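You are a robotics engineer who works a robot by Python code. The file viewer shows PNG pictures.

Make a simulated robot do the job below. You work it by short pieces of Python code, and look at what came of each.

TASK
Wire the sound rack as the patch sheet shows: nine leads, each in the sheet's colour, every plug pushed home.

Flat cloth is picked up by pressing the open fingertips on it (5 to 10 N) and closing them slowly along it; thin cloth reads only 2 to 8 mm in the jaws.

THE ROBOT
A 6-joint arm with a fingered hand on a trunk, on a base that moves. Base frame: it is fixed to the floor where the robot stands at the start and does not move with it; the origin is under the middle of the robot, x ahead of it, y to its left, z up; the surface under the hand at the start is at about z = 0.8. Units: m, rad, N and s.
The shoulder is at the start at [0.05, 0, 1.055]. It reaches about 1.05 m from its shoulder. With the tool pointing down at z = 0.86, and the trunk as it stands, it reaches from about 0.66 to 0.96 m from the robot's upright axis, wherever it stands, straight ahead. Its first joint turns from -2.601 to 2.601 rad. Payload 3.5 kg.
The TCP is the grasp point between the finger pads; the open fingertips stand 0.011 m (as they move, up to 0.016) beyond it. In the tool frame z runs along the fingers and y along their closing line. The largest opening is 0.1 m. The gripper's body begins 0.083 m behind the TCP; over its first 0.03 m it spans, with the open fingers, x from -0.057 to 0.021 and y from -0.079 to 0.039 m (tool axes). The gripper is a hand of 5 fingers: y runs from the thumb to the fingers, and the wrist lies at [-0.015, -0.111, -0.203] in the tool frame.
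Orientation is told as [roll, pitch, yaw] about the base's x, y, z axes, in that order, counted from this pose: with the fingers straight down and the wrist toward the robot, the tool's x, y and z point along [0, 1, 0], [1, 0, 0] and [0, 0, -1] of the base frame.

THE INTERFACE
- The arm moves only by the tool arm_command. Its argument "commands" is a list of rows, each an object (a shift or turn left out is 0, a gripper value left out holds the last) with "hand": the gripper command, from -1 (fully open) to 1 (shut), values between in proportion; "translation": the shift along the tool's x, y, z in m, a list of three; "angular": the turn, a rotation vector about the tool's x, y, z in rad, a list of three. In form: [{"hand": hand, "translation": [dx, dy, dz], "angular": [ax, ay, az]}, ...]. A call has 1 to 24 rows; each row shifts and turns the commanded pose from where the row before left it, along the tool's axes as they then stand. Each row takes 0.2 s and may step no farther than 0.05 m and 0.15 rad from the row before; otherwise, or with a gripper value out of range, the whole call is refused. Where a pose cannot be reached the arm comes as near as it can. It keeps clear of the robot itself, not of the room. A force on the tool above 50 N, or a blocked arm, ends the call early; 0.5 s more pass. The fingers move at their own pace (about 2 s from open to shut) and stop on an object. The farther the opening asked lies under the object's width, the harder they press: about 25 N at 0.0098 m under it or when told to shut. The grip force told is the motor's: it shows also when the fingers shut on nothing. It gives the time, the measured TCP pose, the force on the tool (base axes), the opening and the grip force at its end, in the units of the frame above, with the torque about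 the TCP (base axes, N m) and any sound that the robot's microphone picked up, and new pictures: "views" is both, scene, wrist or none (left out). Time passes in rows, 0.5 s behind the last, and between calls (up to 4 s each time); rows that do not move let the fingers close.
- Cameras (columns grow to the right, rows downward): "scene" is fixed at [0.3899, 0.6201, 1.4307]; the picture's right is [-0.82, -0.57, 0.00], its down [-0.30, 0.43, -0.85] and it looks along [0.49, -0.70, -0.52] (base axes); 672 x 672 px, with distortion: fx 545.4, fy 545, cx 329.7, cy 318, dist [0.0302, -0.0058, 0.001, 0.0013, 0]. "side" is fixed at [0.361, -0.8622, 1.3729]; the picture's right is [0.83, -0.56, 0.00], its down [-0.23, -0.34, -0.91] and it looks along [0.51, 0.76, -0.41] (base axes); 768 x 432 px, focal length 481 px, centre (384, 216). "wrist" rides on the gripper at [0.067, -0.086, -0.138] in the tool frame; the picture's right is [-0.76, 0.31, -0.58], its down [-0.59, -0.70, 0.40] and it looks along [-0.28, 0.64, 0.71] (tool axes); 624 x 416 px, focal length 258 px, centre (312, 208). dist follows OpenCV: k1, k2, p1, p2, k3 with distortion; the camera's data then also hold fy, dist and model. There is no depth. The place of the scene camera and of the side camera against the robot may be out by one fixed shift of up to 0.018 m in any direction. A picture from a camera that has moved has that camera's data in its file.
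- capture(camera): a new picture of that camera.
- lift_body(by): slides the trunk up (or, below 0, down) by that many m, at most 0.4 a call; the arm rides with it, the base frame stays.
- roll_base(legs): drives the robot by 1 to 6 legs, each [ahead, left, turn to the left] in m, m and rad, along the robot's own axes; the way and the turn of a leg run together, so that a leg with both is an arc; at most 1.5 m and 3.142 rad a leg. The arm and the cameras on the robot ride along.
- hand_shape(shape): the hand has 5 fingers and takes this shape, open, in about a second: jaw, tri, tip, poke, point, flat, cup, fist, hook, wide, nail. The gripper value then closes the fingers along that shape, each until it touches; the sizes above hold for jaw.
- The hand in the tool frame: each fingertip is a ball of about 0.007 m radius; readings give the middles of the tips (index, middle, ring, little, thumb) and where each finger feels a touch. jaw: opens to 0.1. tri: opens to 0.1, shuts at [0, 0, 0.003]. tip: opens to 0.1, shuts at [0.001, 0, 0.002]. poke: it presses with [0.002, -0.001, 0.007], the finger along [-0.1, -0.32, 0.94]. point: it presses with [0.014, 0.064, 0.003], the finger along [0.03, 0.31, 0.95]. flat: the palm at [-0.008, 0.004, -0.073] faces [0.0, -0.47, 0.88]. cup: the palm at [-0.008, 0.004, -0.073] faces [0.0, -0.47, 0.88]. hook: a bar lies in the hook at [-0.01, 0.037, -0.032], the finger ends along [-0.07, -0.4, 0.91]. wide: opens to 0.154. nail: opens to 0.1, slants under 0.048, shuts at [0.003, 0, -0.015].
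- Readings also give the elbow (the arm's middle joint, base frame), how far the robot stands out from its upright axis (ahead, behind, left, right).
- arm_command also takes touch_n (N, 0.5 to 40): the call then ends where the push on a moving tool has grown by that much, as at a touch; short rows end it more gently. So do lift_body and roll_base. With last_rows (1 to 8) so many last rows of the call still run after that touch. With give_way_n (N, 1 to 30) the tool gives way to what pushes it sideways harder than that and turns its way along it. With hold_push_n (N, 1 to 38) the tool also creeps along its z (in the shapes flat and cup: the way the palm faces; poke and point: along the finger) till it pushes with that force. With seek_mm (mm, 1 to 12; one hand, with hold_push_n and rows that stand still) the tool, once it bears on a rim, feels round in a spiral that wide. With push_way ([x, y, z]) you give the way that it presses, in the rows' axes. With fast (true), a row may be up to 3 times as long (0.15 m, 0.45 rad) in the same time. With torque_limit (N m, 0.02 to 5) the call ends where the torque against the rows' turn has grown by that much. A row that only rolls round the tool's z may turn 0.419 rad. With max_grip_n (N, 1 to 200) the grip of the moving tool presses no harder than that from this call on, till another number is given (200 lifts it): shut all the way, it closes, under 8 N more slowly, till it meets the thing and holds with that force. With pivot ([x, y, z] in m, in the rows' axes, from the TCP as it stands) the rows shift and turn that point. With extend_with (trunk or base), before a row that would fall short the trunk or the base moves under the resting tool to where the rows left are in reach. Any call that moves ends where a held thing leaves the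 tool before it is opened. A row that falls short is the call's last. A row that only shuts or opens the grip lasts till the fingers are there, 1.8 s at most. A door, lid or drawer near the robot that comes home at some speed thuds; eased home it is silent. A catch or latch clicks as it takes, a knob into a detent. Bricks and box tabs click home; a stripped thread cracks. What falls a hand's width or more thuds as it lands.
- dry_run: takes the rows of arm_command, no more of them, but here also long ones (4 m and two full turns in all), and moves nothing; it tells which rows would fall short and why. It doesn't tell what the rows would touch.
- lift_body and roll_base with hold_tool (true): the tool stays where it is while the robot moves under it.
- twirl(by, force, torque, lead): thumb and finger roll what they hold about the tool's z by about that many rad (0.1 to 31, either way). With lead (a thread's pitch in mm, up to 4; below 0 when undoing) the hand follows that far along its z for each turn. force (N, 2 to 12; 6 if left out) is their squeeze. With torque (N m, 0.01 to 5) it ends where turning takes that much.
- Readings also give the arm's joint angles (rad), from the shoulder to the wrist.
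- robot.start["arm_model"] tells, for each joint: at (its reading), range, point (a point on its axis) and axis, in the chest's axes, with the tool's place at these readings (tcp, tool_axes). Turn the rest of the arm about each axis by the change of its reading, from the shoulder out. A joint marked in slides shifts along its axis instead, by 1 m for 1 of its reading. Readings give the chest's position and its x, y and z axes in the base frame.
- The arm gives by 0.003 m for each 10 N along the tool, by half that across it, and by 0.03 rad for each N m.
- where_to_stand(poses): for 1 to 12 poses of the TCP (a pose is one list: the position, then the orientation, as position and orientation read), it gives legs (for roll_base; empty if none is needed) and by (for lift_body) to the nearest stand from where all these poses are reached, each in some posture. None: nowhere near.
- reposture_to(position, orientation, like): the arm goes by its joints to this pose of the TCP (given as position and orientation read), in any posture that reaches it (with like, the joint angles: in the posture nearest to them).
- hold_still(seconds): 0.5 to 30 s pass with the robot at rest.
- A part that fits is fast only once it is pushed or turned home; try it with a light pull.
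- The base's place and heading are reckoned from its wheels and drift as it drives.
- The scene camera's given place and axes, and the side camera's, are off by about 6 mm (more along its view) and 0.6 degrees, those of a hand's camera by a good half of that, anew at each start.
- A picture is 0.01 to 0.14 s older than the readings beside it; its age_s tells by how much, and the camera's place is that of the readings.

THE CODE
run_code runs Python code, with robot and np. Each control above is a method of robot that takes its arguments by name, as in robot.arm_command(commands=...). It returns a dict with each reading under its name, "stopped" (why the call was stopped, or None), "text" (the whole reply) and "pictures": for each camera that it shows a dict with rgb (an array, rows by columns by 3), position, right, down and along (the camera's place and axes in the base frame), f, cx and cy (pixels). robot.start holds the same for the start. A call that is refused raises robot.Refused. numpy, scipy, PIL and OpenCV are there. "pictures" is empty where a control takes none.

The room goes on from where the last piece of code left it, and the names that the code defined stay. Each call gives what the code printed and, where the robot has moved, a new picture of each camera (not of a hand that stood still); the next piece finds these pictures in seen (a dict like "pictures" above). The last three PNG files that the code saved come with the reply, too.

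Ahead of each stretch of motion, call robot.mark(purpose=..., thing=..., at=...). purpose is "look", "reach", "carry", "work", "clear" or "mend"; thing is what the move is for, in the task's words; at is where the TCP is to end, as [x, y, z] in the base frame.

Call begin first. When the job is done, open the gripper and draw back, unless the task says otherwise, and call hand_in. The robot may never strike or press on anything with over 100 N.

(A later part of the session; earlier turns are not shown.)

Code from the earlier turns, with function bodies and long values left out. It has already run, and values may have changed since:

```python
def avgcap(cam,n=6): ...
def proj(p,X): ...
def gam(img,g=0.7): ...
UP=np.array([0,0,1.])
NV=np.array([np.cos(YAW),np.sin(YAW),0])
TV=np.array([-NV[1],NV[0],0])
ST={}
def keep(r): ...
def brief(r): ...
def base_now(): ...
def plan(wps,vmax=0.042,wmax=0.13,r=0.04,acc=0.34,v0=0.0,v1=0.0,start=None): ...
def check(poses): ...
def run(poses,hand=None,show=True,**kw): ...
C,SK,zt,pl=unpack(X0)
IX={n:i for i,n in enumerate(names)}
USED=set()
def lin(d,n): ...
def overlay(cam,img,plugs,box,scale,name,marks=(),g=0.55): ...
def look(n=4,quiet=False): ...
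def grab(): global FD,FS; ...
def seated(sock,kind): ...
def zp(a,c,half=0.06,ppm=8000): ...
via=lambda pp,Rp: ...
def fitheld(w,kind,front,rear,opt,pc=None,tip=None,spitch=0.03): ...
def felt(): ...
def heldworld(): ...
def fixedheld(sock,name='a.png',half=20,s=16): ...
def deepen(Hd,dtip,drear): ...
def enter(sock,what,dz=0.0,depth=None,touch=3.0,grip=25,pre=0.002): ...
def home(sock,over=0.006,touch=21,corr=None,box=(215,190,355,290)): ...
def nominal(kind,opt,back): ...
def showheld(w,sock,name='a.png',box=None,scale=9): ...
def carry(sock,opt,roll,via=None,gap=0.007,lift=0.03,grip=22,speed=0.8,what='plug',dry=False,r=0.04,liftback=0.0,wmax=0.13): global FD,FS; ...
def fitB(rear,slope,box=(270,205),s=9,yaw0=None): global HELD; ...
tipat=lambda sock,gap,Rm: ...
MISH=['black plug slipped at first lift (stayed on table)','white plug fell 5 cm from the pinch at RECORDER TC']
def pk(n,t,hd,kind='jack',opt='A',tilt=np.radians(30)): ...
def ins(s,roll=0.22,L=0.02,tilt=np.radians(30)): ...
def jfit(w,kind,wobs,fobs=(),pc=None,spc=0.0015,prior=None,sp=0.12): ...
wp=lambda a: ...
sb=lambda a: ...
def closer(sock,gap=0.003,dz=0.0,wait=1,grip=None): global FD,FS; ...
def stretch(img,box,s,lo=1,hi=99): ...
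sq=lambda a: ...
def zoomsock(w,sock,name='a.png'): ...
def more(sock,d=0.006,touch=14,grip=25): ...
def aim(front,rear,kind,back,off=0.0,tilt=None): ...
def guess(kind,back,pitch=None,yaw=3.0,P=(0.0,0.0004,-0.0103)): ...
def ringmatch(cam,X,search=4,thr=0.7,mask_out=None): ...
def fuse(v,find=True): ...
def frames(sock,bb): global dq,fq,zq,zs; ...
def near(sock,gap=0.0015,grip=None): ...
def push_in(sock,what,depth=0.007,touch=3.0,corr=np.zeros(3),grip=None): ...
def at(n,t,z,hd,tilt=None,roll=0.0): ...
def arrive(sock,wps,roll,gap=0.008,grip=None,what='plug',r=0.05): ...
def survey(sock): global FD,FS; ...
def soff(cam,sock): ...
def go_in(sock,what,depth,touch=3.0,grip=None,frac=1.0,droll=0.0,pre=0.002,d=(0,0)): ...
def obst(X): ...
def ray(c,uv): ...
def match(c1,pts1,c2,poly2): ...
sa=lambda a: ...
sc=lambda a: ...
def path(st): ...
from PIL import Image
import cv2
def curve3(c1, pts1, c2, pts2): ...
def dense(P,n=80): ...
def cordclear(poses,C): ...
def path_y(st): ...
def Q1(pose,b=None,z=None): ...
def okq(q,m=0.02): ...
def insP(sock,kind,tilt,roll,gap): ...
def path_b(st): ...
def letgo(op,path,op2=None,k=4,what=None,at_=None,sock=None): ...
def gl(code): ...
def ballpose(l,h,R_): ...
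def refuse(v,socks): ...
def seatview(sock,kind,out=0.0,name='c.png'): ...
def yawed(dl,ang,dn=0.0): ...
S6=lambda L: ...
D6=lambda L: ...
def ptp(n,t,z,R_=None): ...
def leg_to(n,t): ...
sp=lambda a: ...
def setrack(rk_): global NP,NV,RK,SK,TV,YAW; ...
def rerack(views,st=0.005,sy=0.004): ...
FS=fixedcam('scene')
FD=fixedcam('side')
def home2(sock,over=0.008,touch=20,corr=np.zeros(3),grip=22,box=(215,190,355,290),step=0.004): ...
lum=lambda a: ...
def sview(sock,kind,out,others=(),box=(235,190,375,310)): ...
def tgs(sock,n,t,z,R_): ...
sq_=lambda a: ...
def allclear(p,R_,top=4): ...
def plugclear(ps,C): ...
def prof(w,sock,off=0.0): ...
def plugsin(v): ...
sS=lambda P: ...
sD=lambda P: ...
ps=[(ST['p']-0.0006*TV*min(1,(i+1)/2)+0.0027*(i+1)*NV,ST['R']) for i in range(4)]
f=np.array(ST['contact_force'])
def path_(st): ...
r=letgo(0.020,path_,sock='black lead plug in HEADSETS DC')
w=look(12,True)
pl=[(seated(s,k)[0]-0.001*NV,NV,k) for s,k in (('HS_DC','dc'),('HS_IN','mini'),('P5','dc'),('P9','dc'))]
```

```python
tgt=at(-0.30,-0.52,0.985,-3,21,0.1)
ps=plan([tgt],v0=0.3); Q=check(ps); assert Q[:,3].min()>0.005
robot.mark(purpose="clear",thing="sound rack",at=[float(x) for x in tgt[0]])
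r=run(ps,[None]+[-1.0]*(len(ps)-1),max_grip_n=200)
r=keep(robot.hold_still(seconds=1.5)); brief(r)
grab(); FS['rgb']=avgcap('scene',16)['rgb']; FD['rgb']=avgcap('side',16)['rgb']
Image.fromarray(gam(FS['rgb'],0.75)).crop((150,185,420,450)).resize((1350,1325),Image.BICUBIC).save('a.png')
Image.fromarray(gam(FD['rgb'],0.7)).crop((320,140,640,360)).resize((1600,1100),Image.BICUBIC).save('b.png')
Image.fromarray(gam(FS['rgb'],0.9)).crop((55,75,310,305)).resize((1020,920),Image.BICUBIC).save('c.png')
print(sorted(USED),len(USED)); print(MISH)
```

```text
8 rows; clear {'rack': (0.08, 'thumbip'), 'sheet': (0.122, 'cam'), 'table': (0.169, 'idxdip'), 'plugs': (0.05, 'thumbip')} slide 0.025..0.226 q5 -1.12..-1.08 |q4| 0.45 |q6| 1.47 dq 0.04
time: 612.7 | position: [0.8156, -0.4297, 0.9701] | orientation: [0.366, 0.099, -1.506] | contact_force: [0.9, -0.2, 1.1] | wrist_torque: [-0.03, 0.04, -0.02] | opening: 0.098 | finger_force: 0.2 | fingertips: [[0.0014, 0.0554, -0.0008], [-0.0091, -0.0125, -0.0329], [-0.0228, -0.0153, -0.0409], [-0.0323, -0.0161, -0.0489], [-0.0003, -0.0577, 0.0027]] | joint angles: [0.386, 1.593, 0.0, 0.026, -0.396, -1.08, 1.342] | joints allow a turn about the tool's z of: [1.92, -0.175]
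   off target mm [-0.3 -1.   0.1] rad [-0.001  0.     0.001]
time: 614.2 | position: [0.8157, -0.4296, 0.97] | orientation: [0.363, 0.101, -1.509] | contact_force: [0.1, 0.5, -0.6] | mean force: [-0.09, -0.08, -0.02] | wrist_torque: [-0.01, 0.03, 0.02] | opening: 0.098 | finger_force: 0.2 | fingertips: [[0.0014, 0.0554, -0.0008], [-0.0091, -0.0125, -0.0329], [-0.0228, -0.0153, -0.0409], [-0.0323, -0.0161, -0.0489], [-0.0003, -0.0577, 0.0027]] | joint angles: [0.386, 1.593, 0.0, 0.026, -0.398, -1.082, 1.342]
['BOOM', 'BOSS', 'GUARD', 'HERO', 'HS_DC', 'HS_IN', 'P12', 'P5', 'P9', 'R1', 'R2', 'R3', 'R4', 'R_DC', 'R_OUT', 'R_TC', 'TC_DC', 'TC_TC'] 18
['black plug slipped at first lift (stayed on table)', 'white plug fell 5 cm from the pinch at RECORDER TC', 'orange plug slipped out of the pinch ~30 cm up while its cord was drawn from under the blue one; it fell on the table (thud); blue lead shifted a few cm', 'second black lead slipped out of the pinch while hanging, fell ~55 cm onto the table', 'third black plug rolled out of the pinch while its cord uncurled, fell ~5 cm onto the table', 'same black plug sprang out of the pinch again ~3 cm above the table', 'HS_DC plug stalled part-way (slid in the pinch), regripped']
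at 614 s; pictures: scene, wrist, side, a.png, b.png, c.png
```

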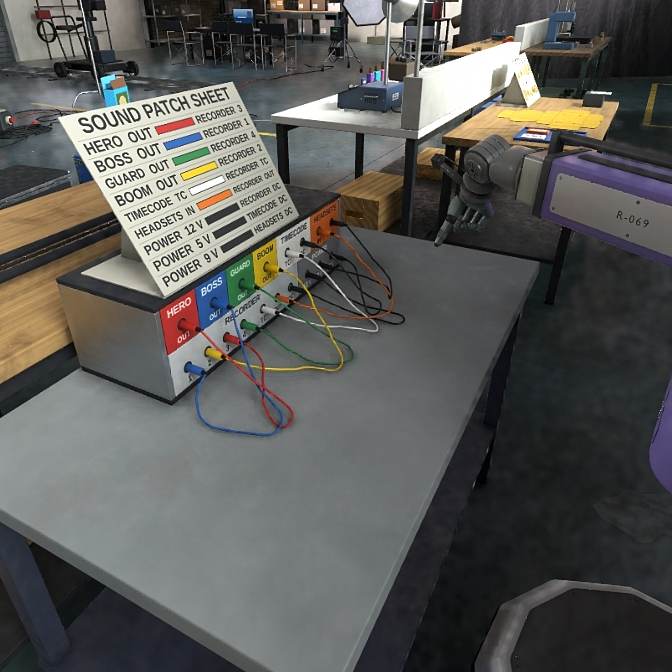

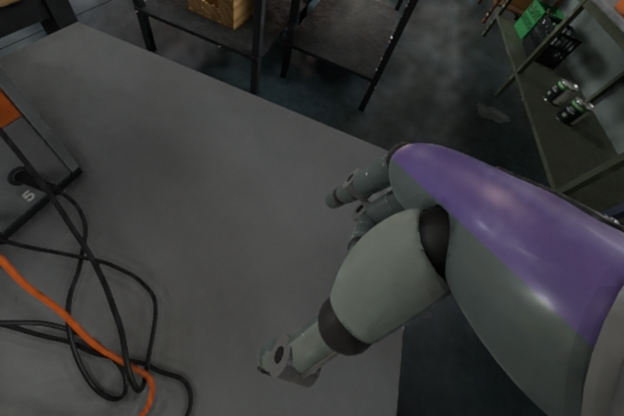

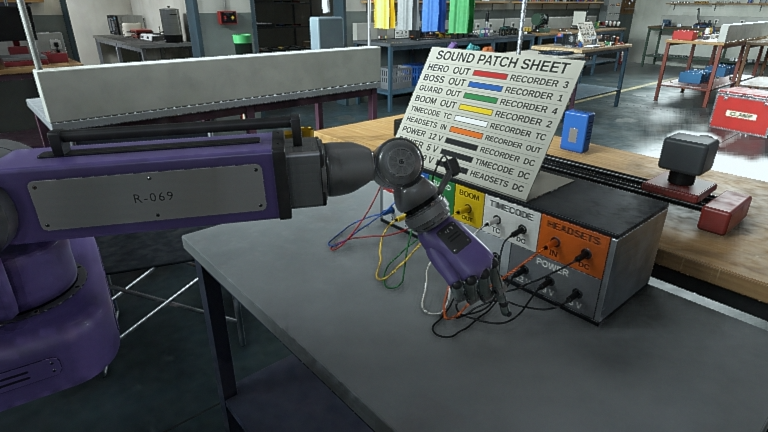

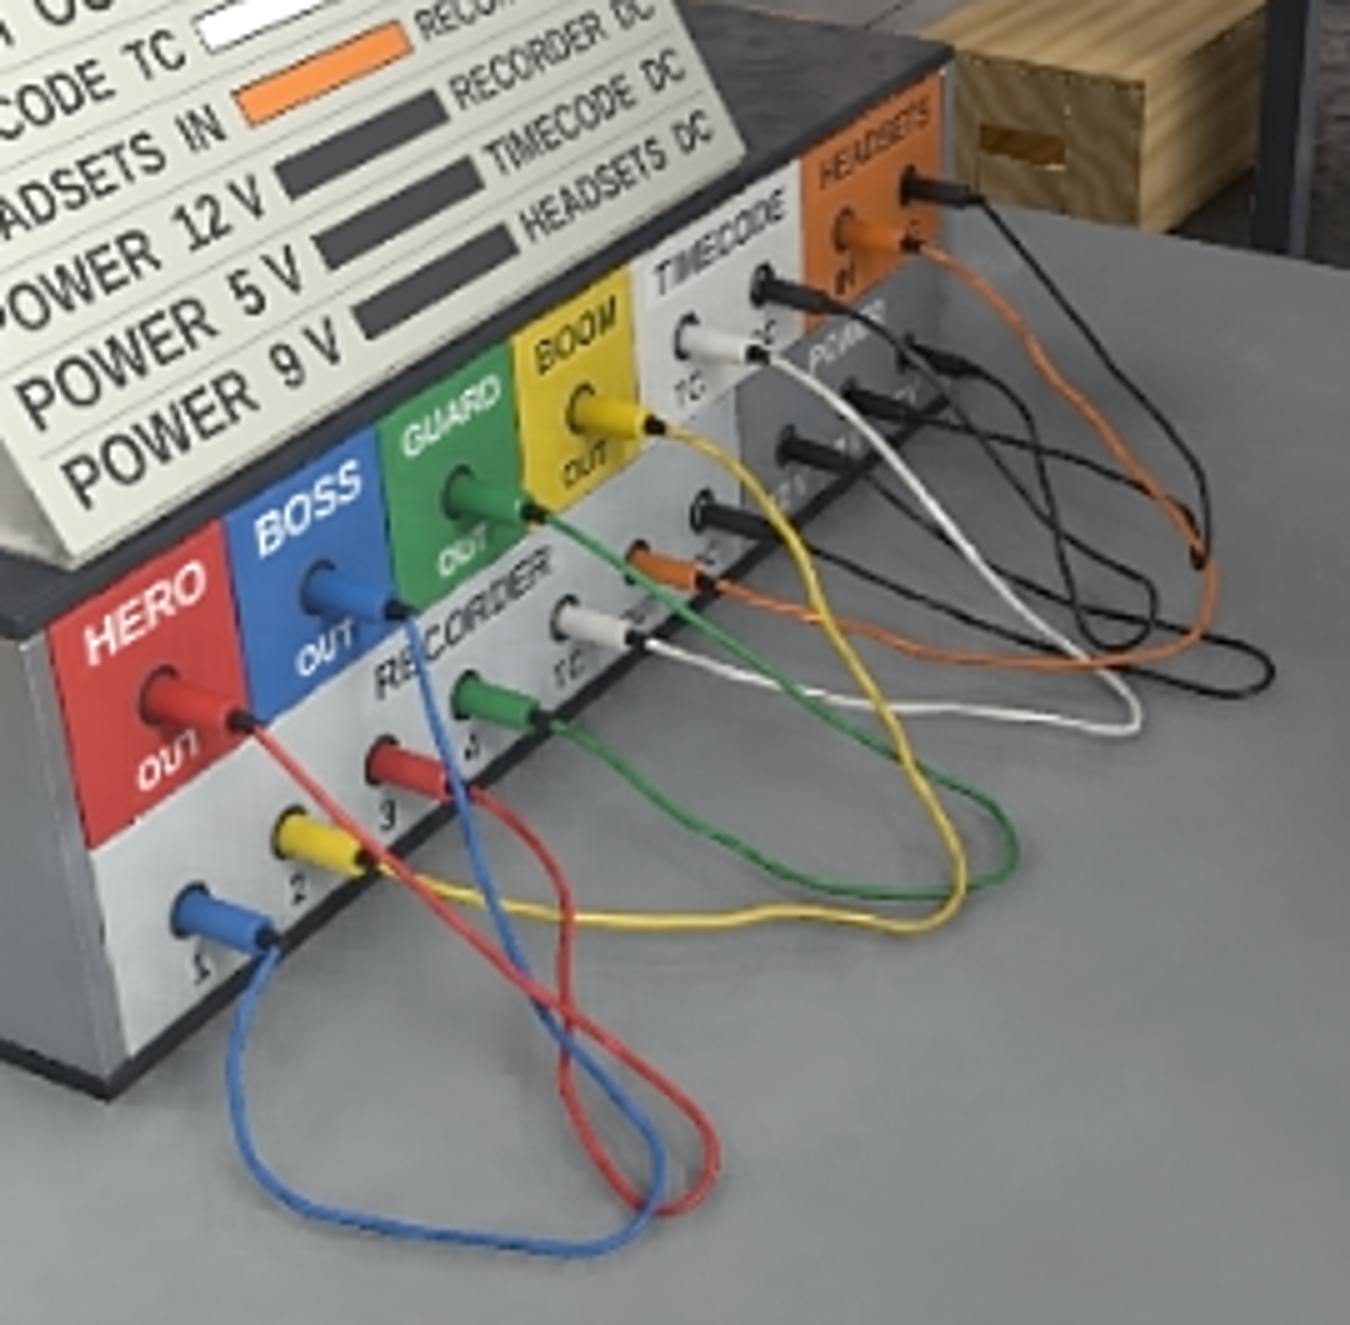

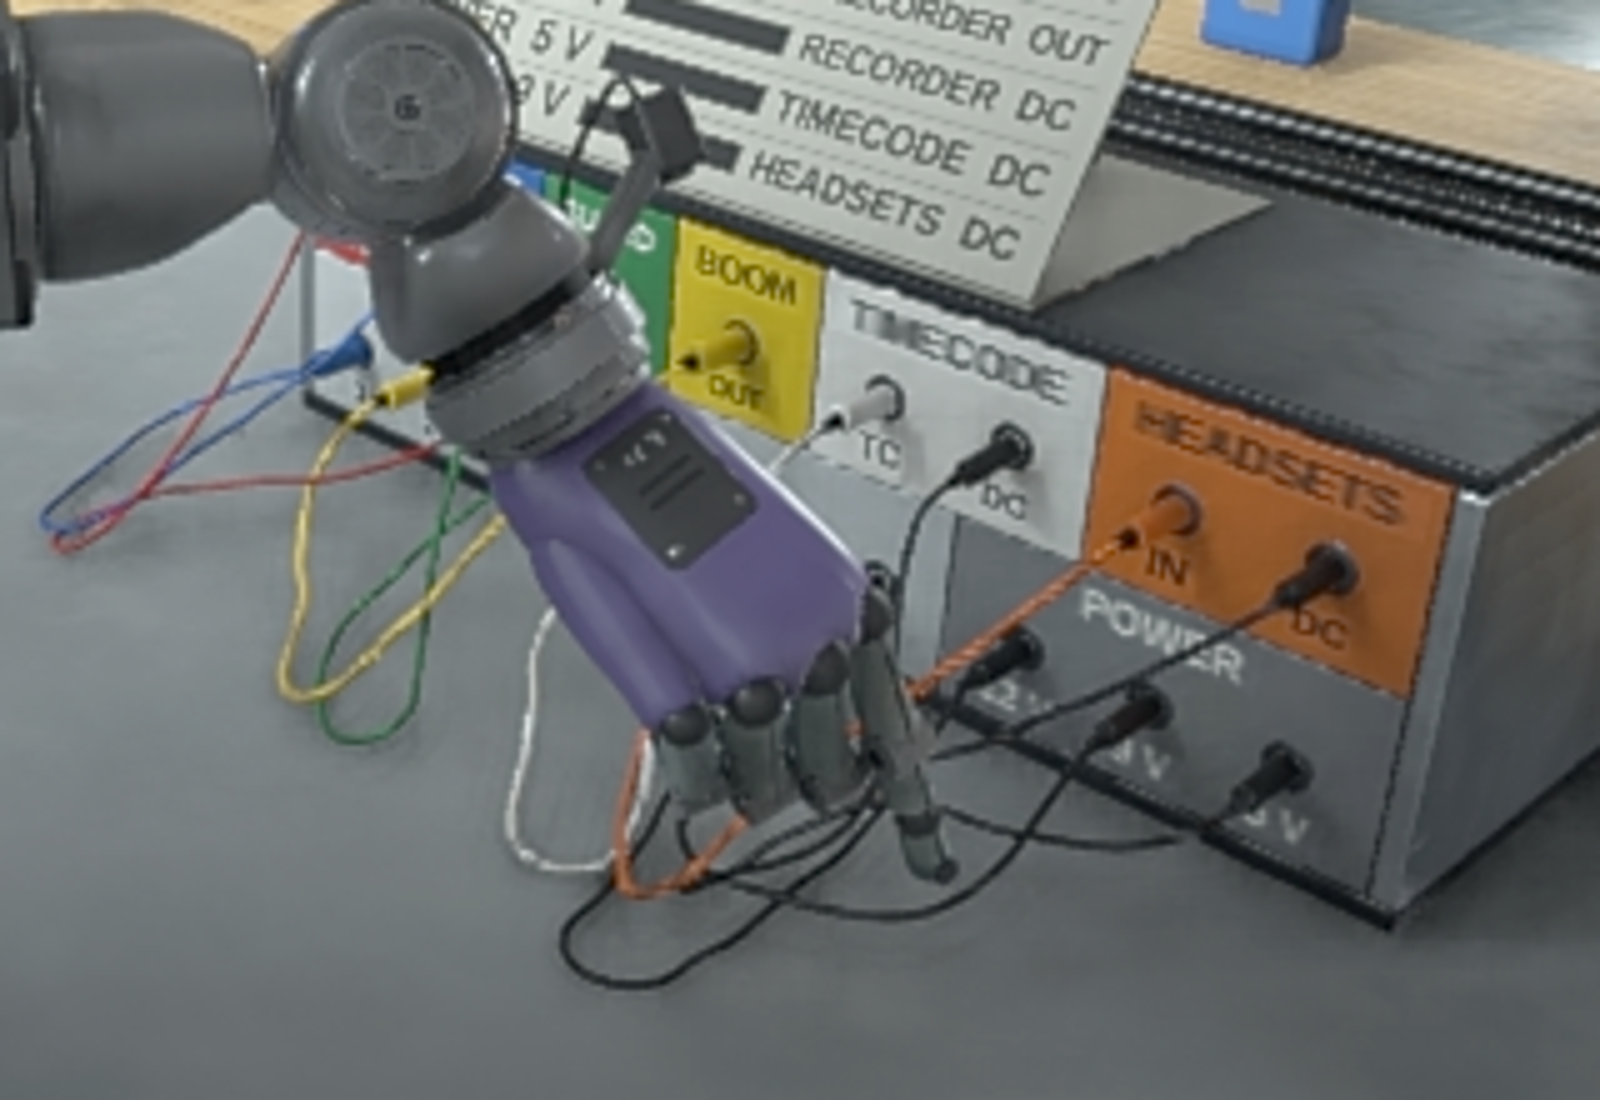

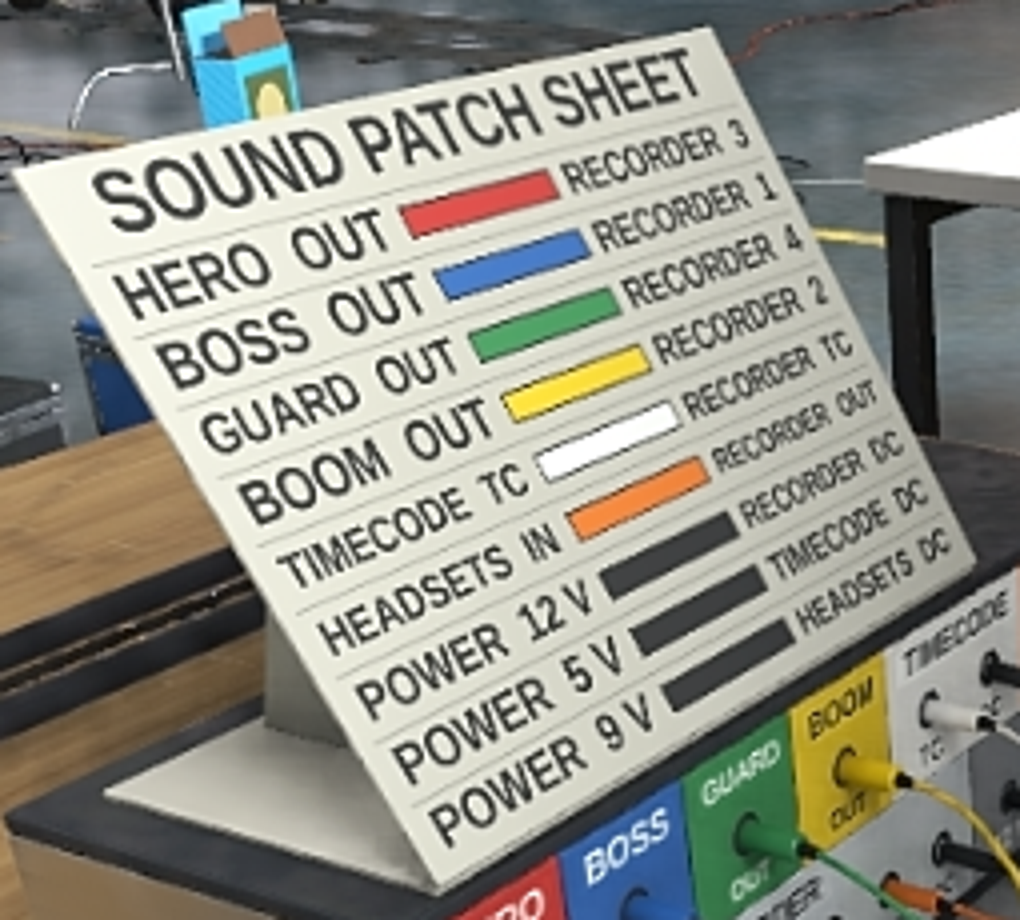

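```python
KIND={s:'jack' for s in ('HERO','BOSS','GUARD','BOOM','R1','R2','R3','R4')}|{s:'mini' for s in ('TC_TC','R_TC','HS_IN','R_OUT')}|{s:'dc' for s in ('TC_DC','HS_DC','R_DC','P12','P9','P5')}
tiles=[]
for s in ['HERO','BOSS','GUARD','BOOM','TC_TC','TC_DC','HS_IN','HS_DC','R1','R2','R3','R4','R_TC','R_OUT','R_DC','P12','P9','P5']:
    u,v=proj(FS,SK[IX[s]]-0.017*NV)[0].round().astype(int); t_,a_,k_=seated(s,KIND[s])
    im=overlay(FS,FS['rgb'],[(t_-0.001*NV,a_,k_)],(u-16,v-10,u+16,v+10),11,None,g=0.65); cv2.putText(im,s,(4,16),0,0.55,(255,0,255),2); tiles.append(im)
tiles+=[np.zeros_like(tiles[0])]*2
Image.fromarray(np.vstack([np.hstack(tiles[i:i+4]) for i in range(0,20,4)])).save('a.png')
s0=robot.start['pictures']['scene']['rgb']
Image.fromarray(np.hstack([s0,FS['rgb']])).save('b.png')
```

```text
at 614 s; pictures: a.png, b.png
```

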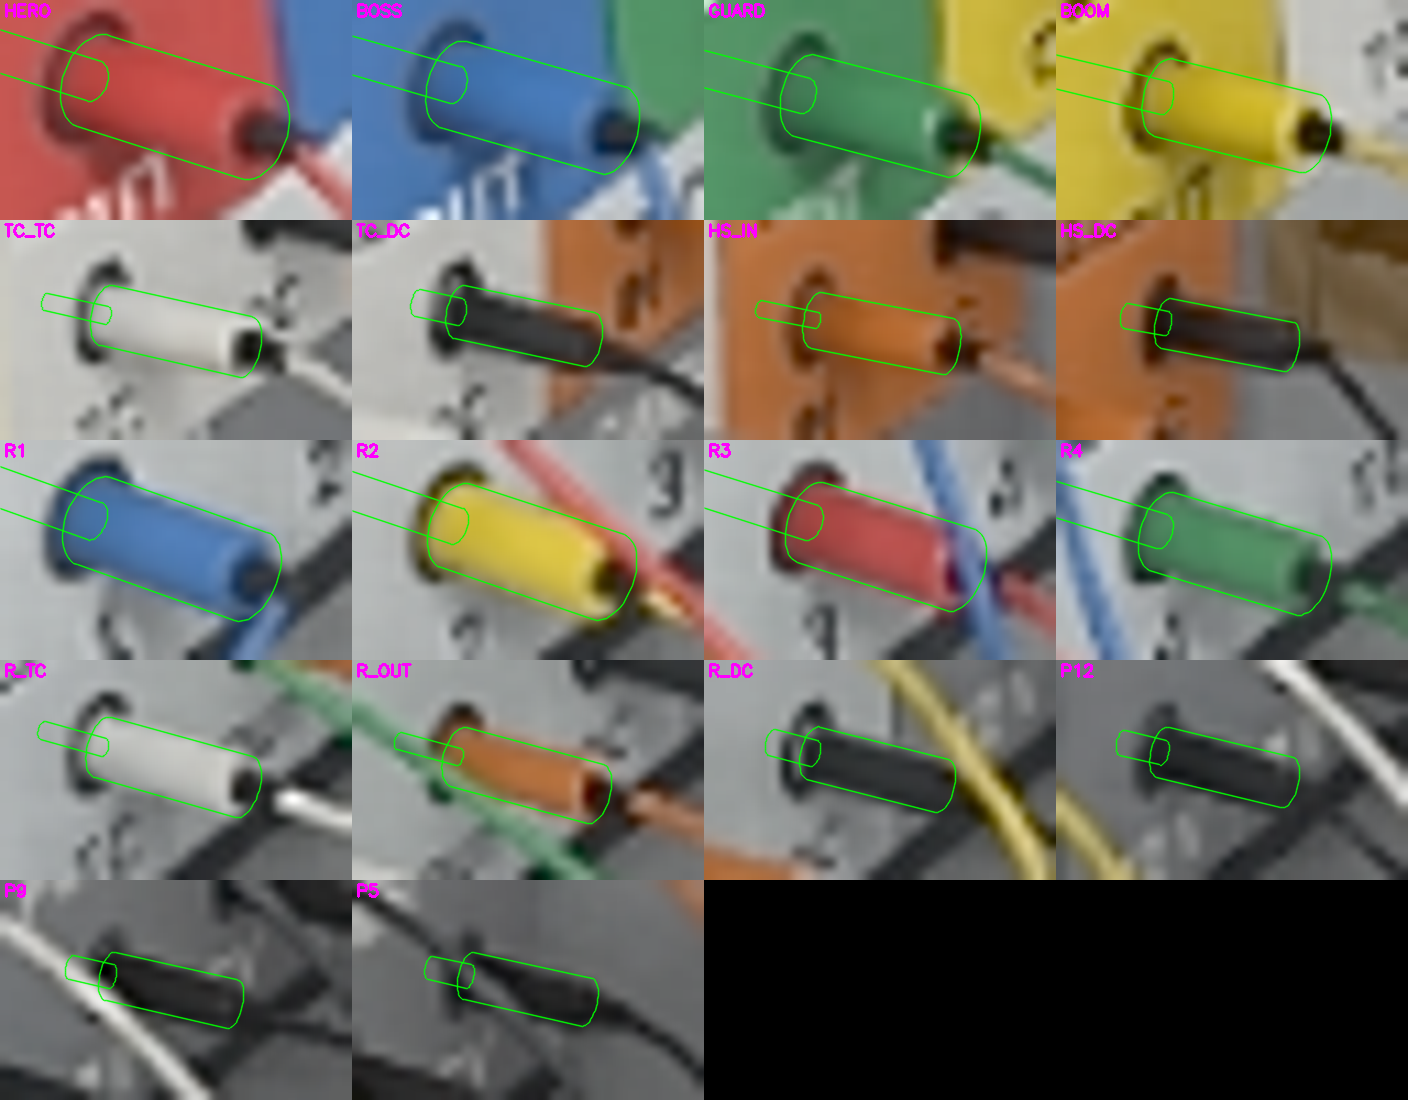

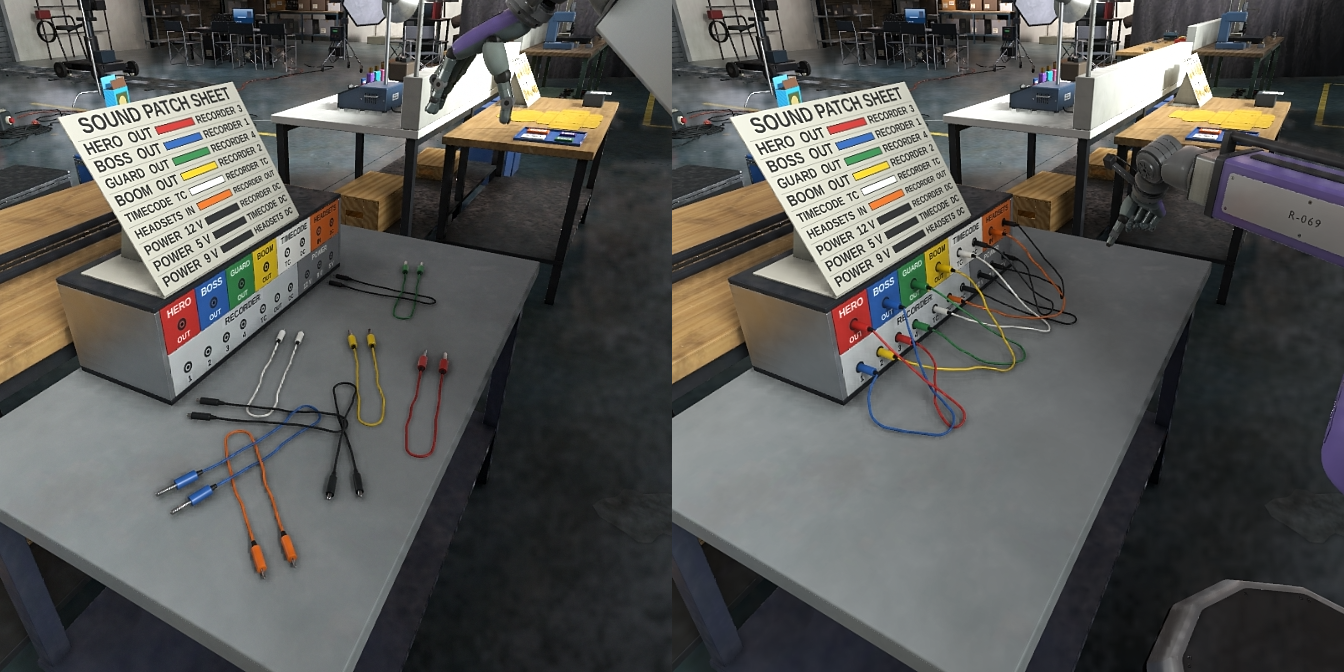

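Request:
hand_in()

```text
Handed in.
```

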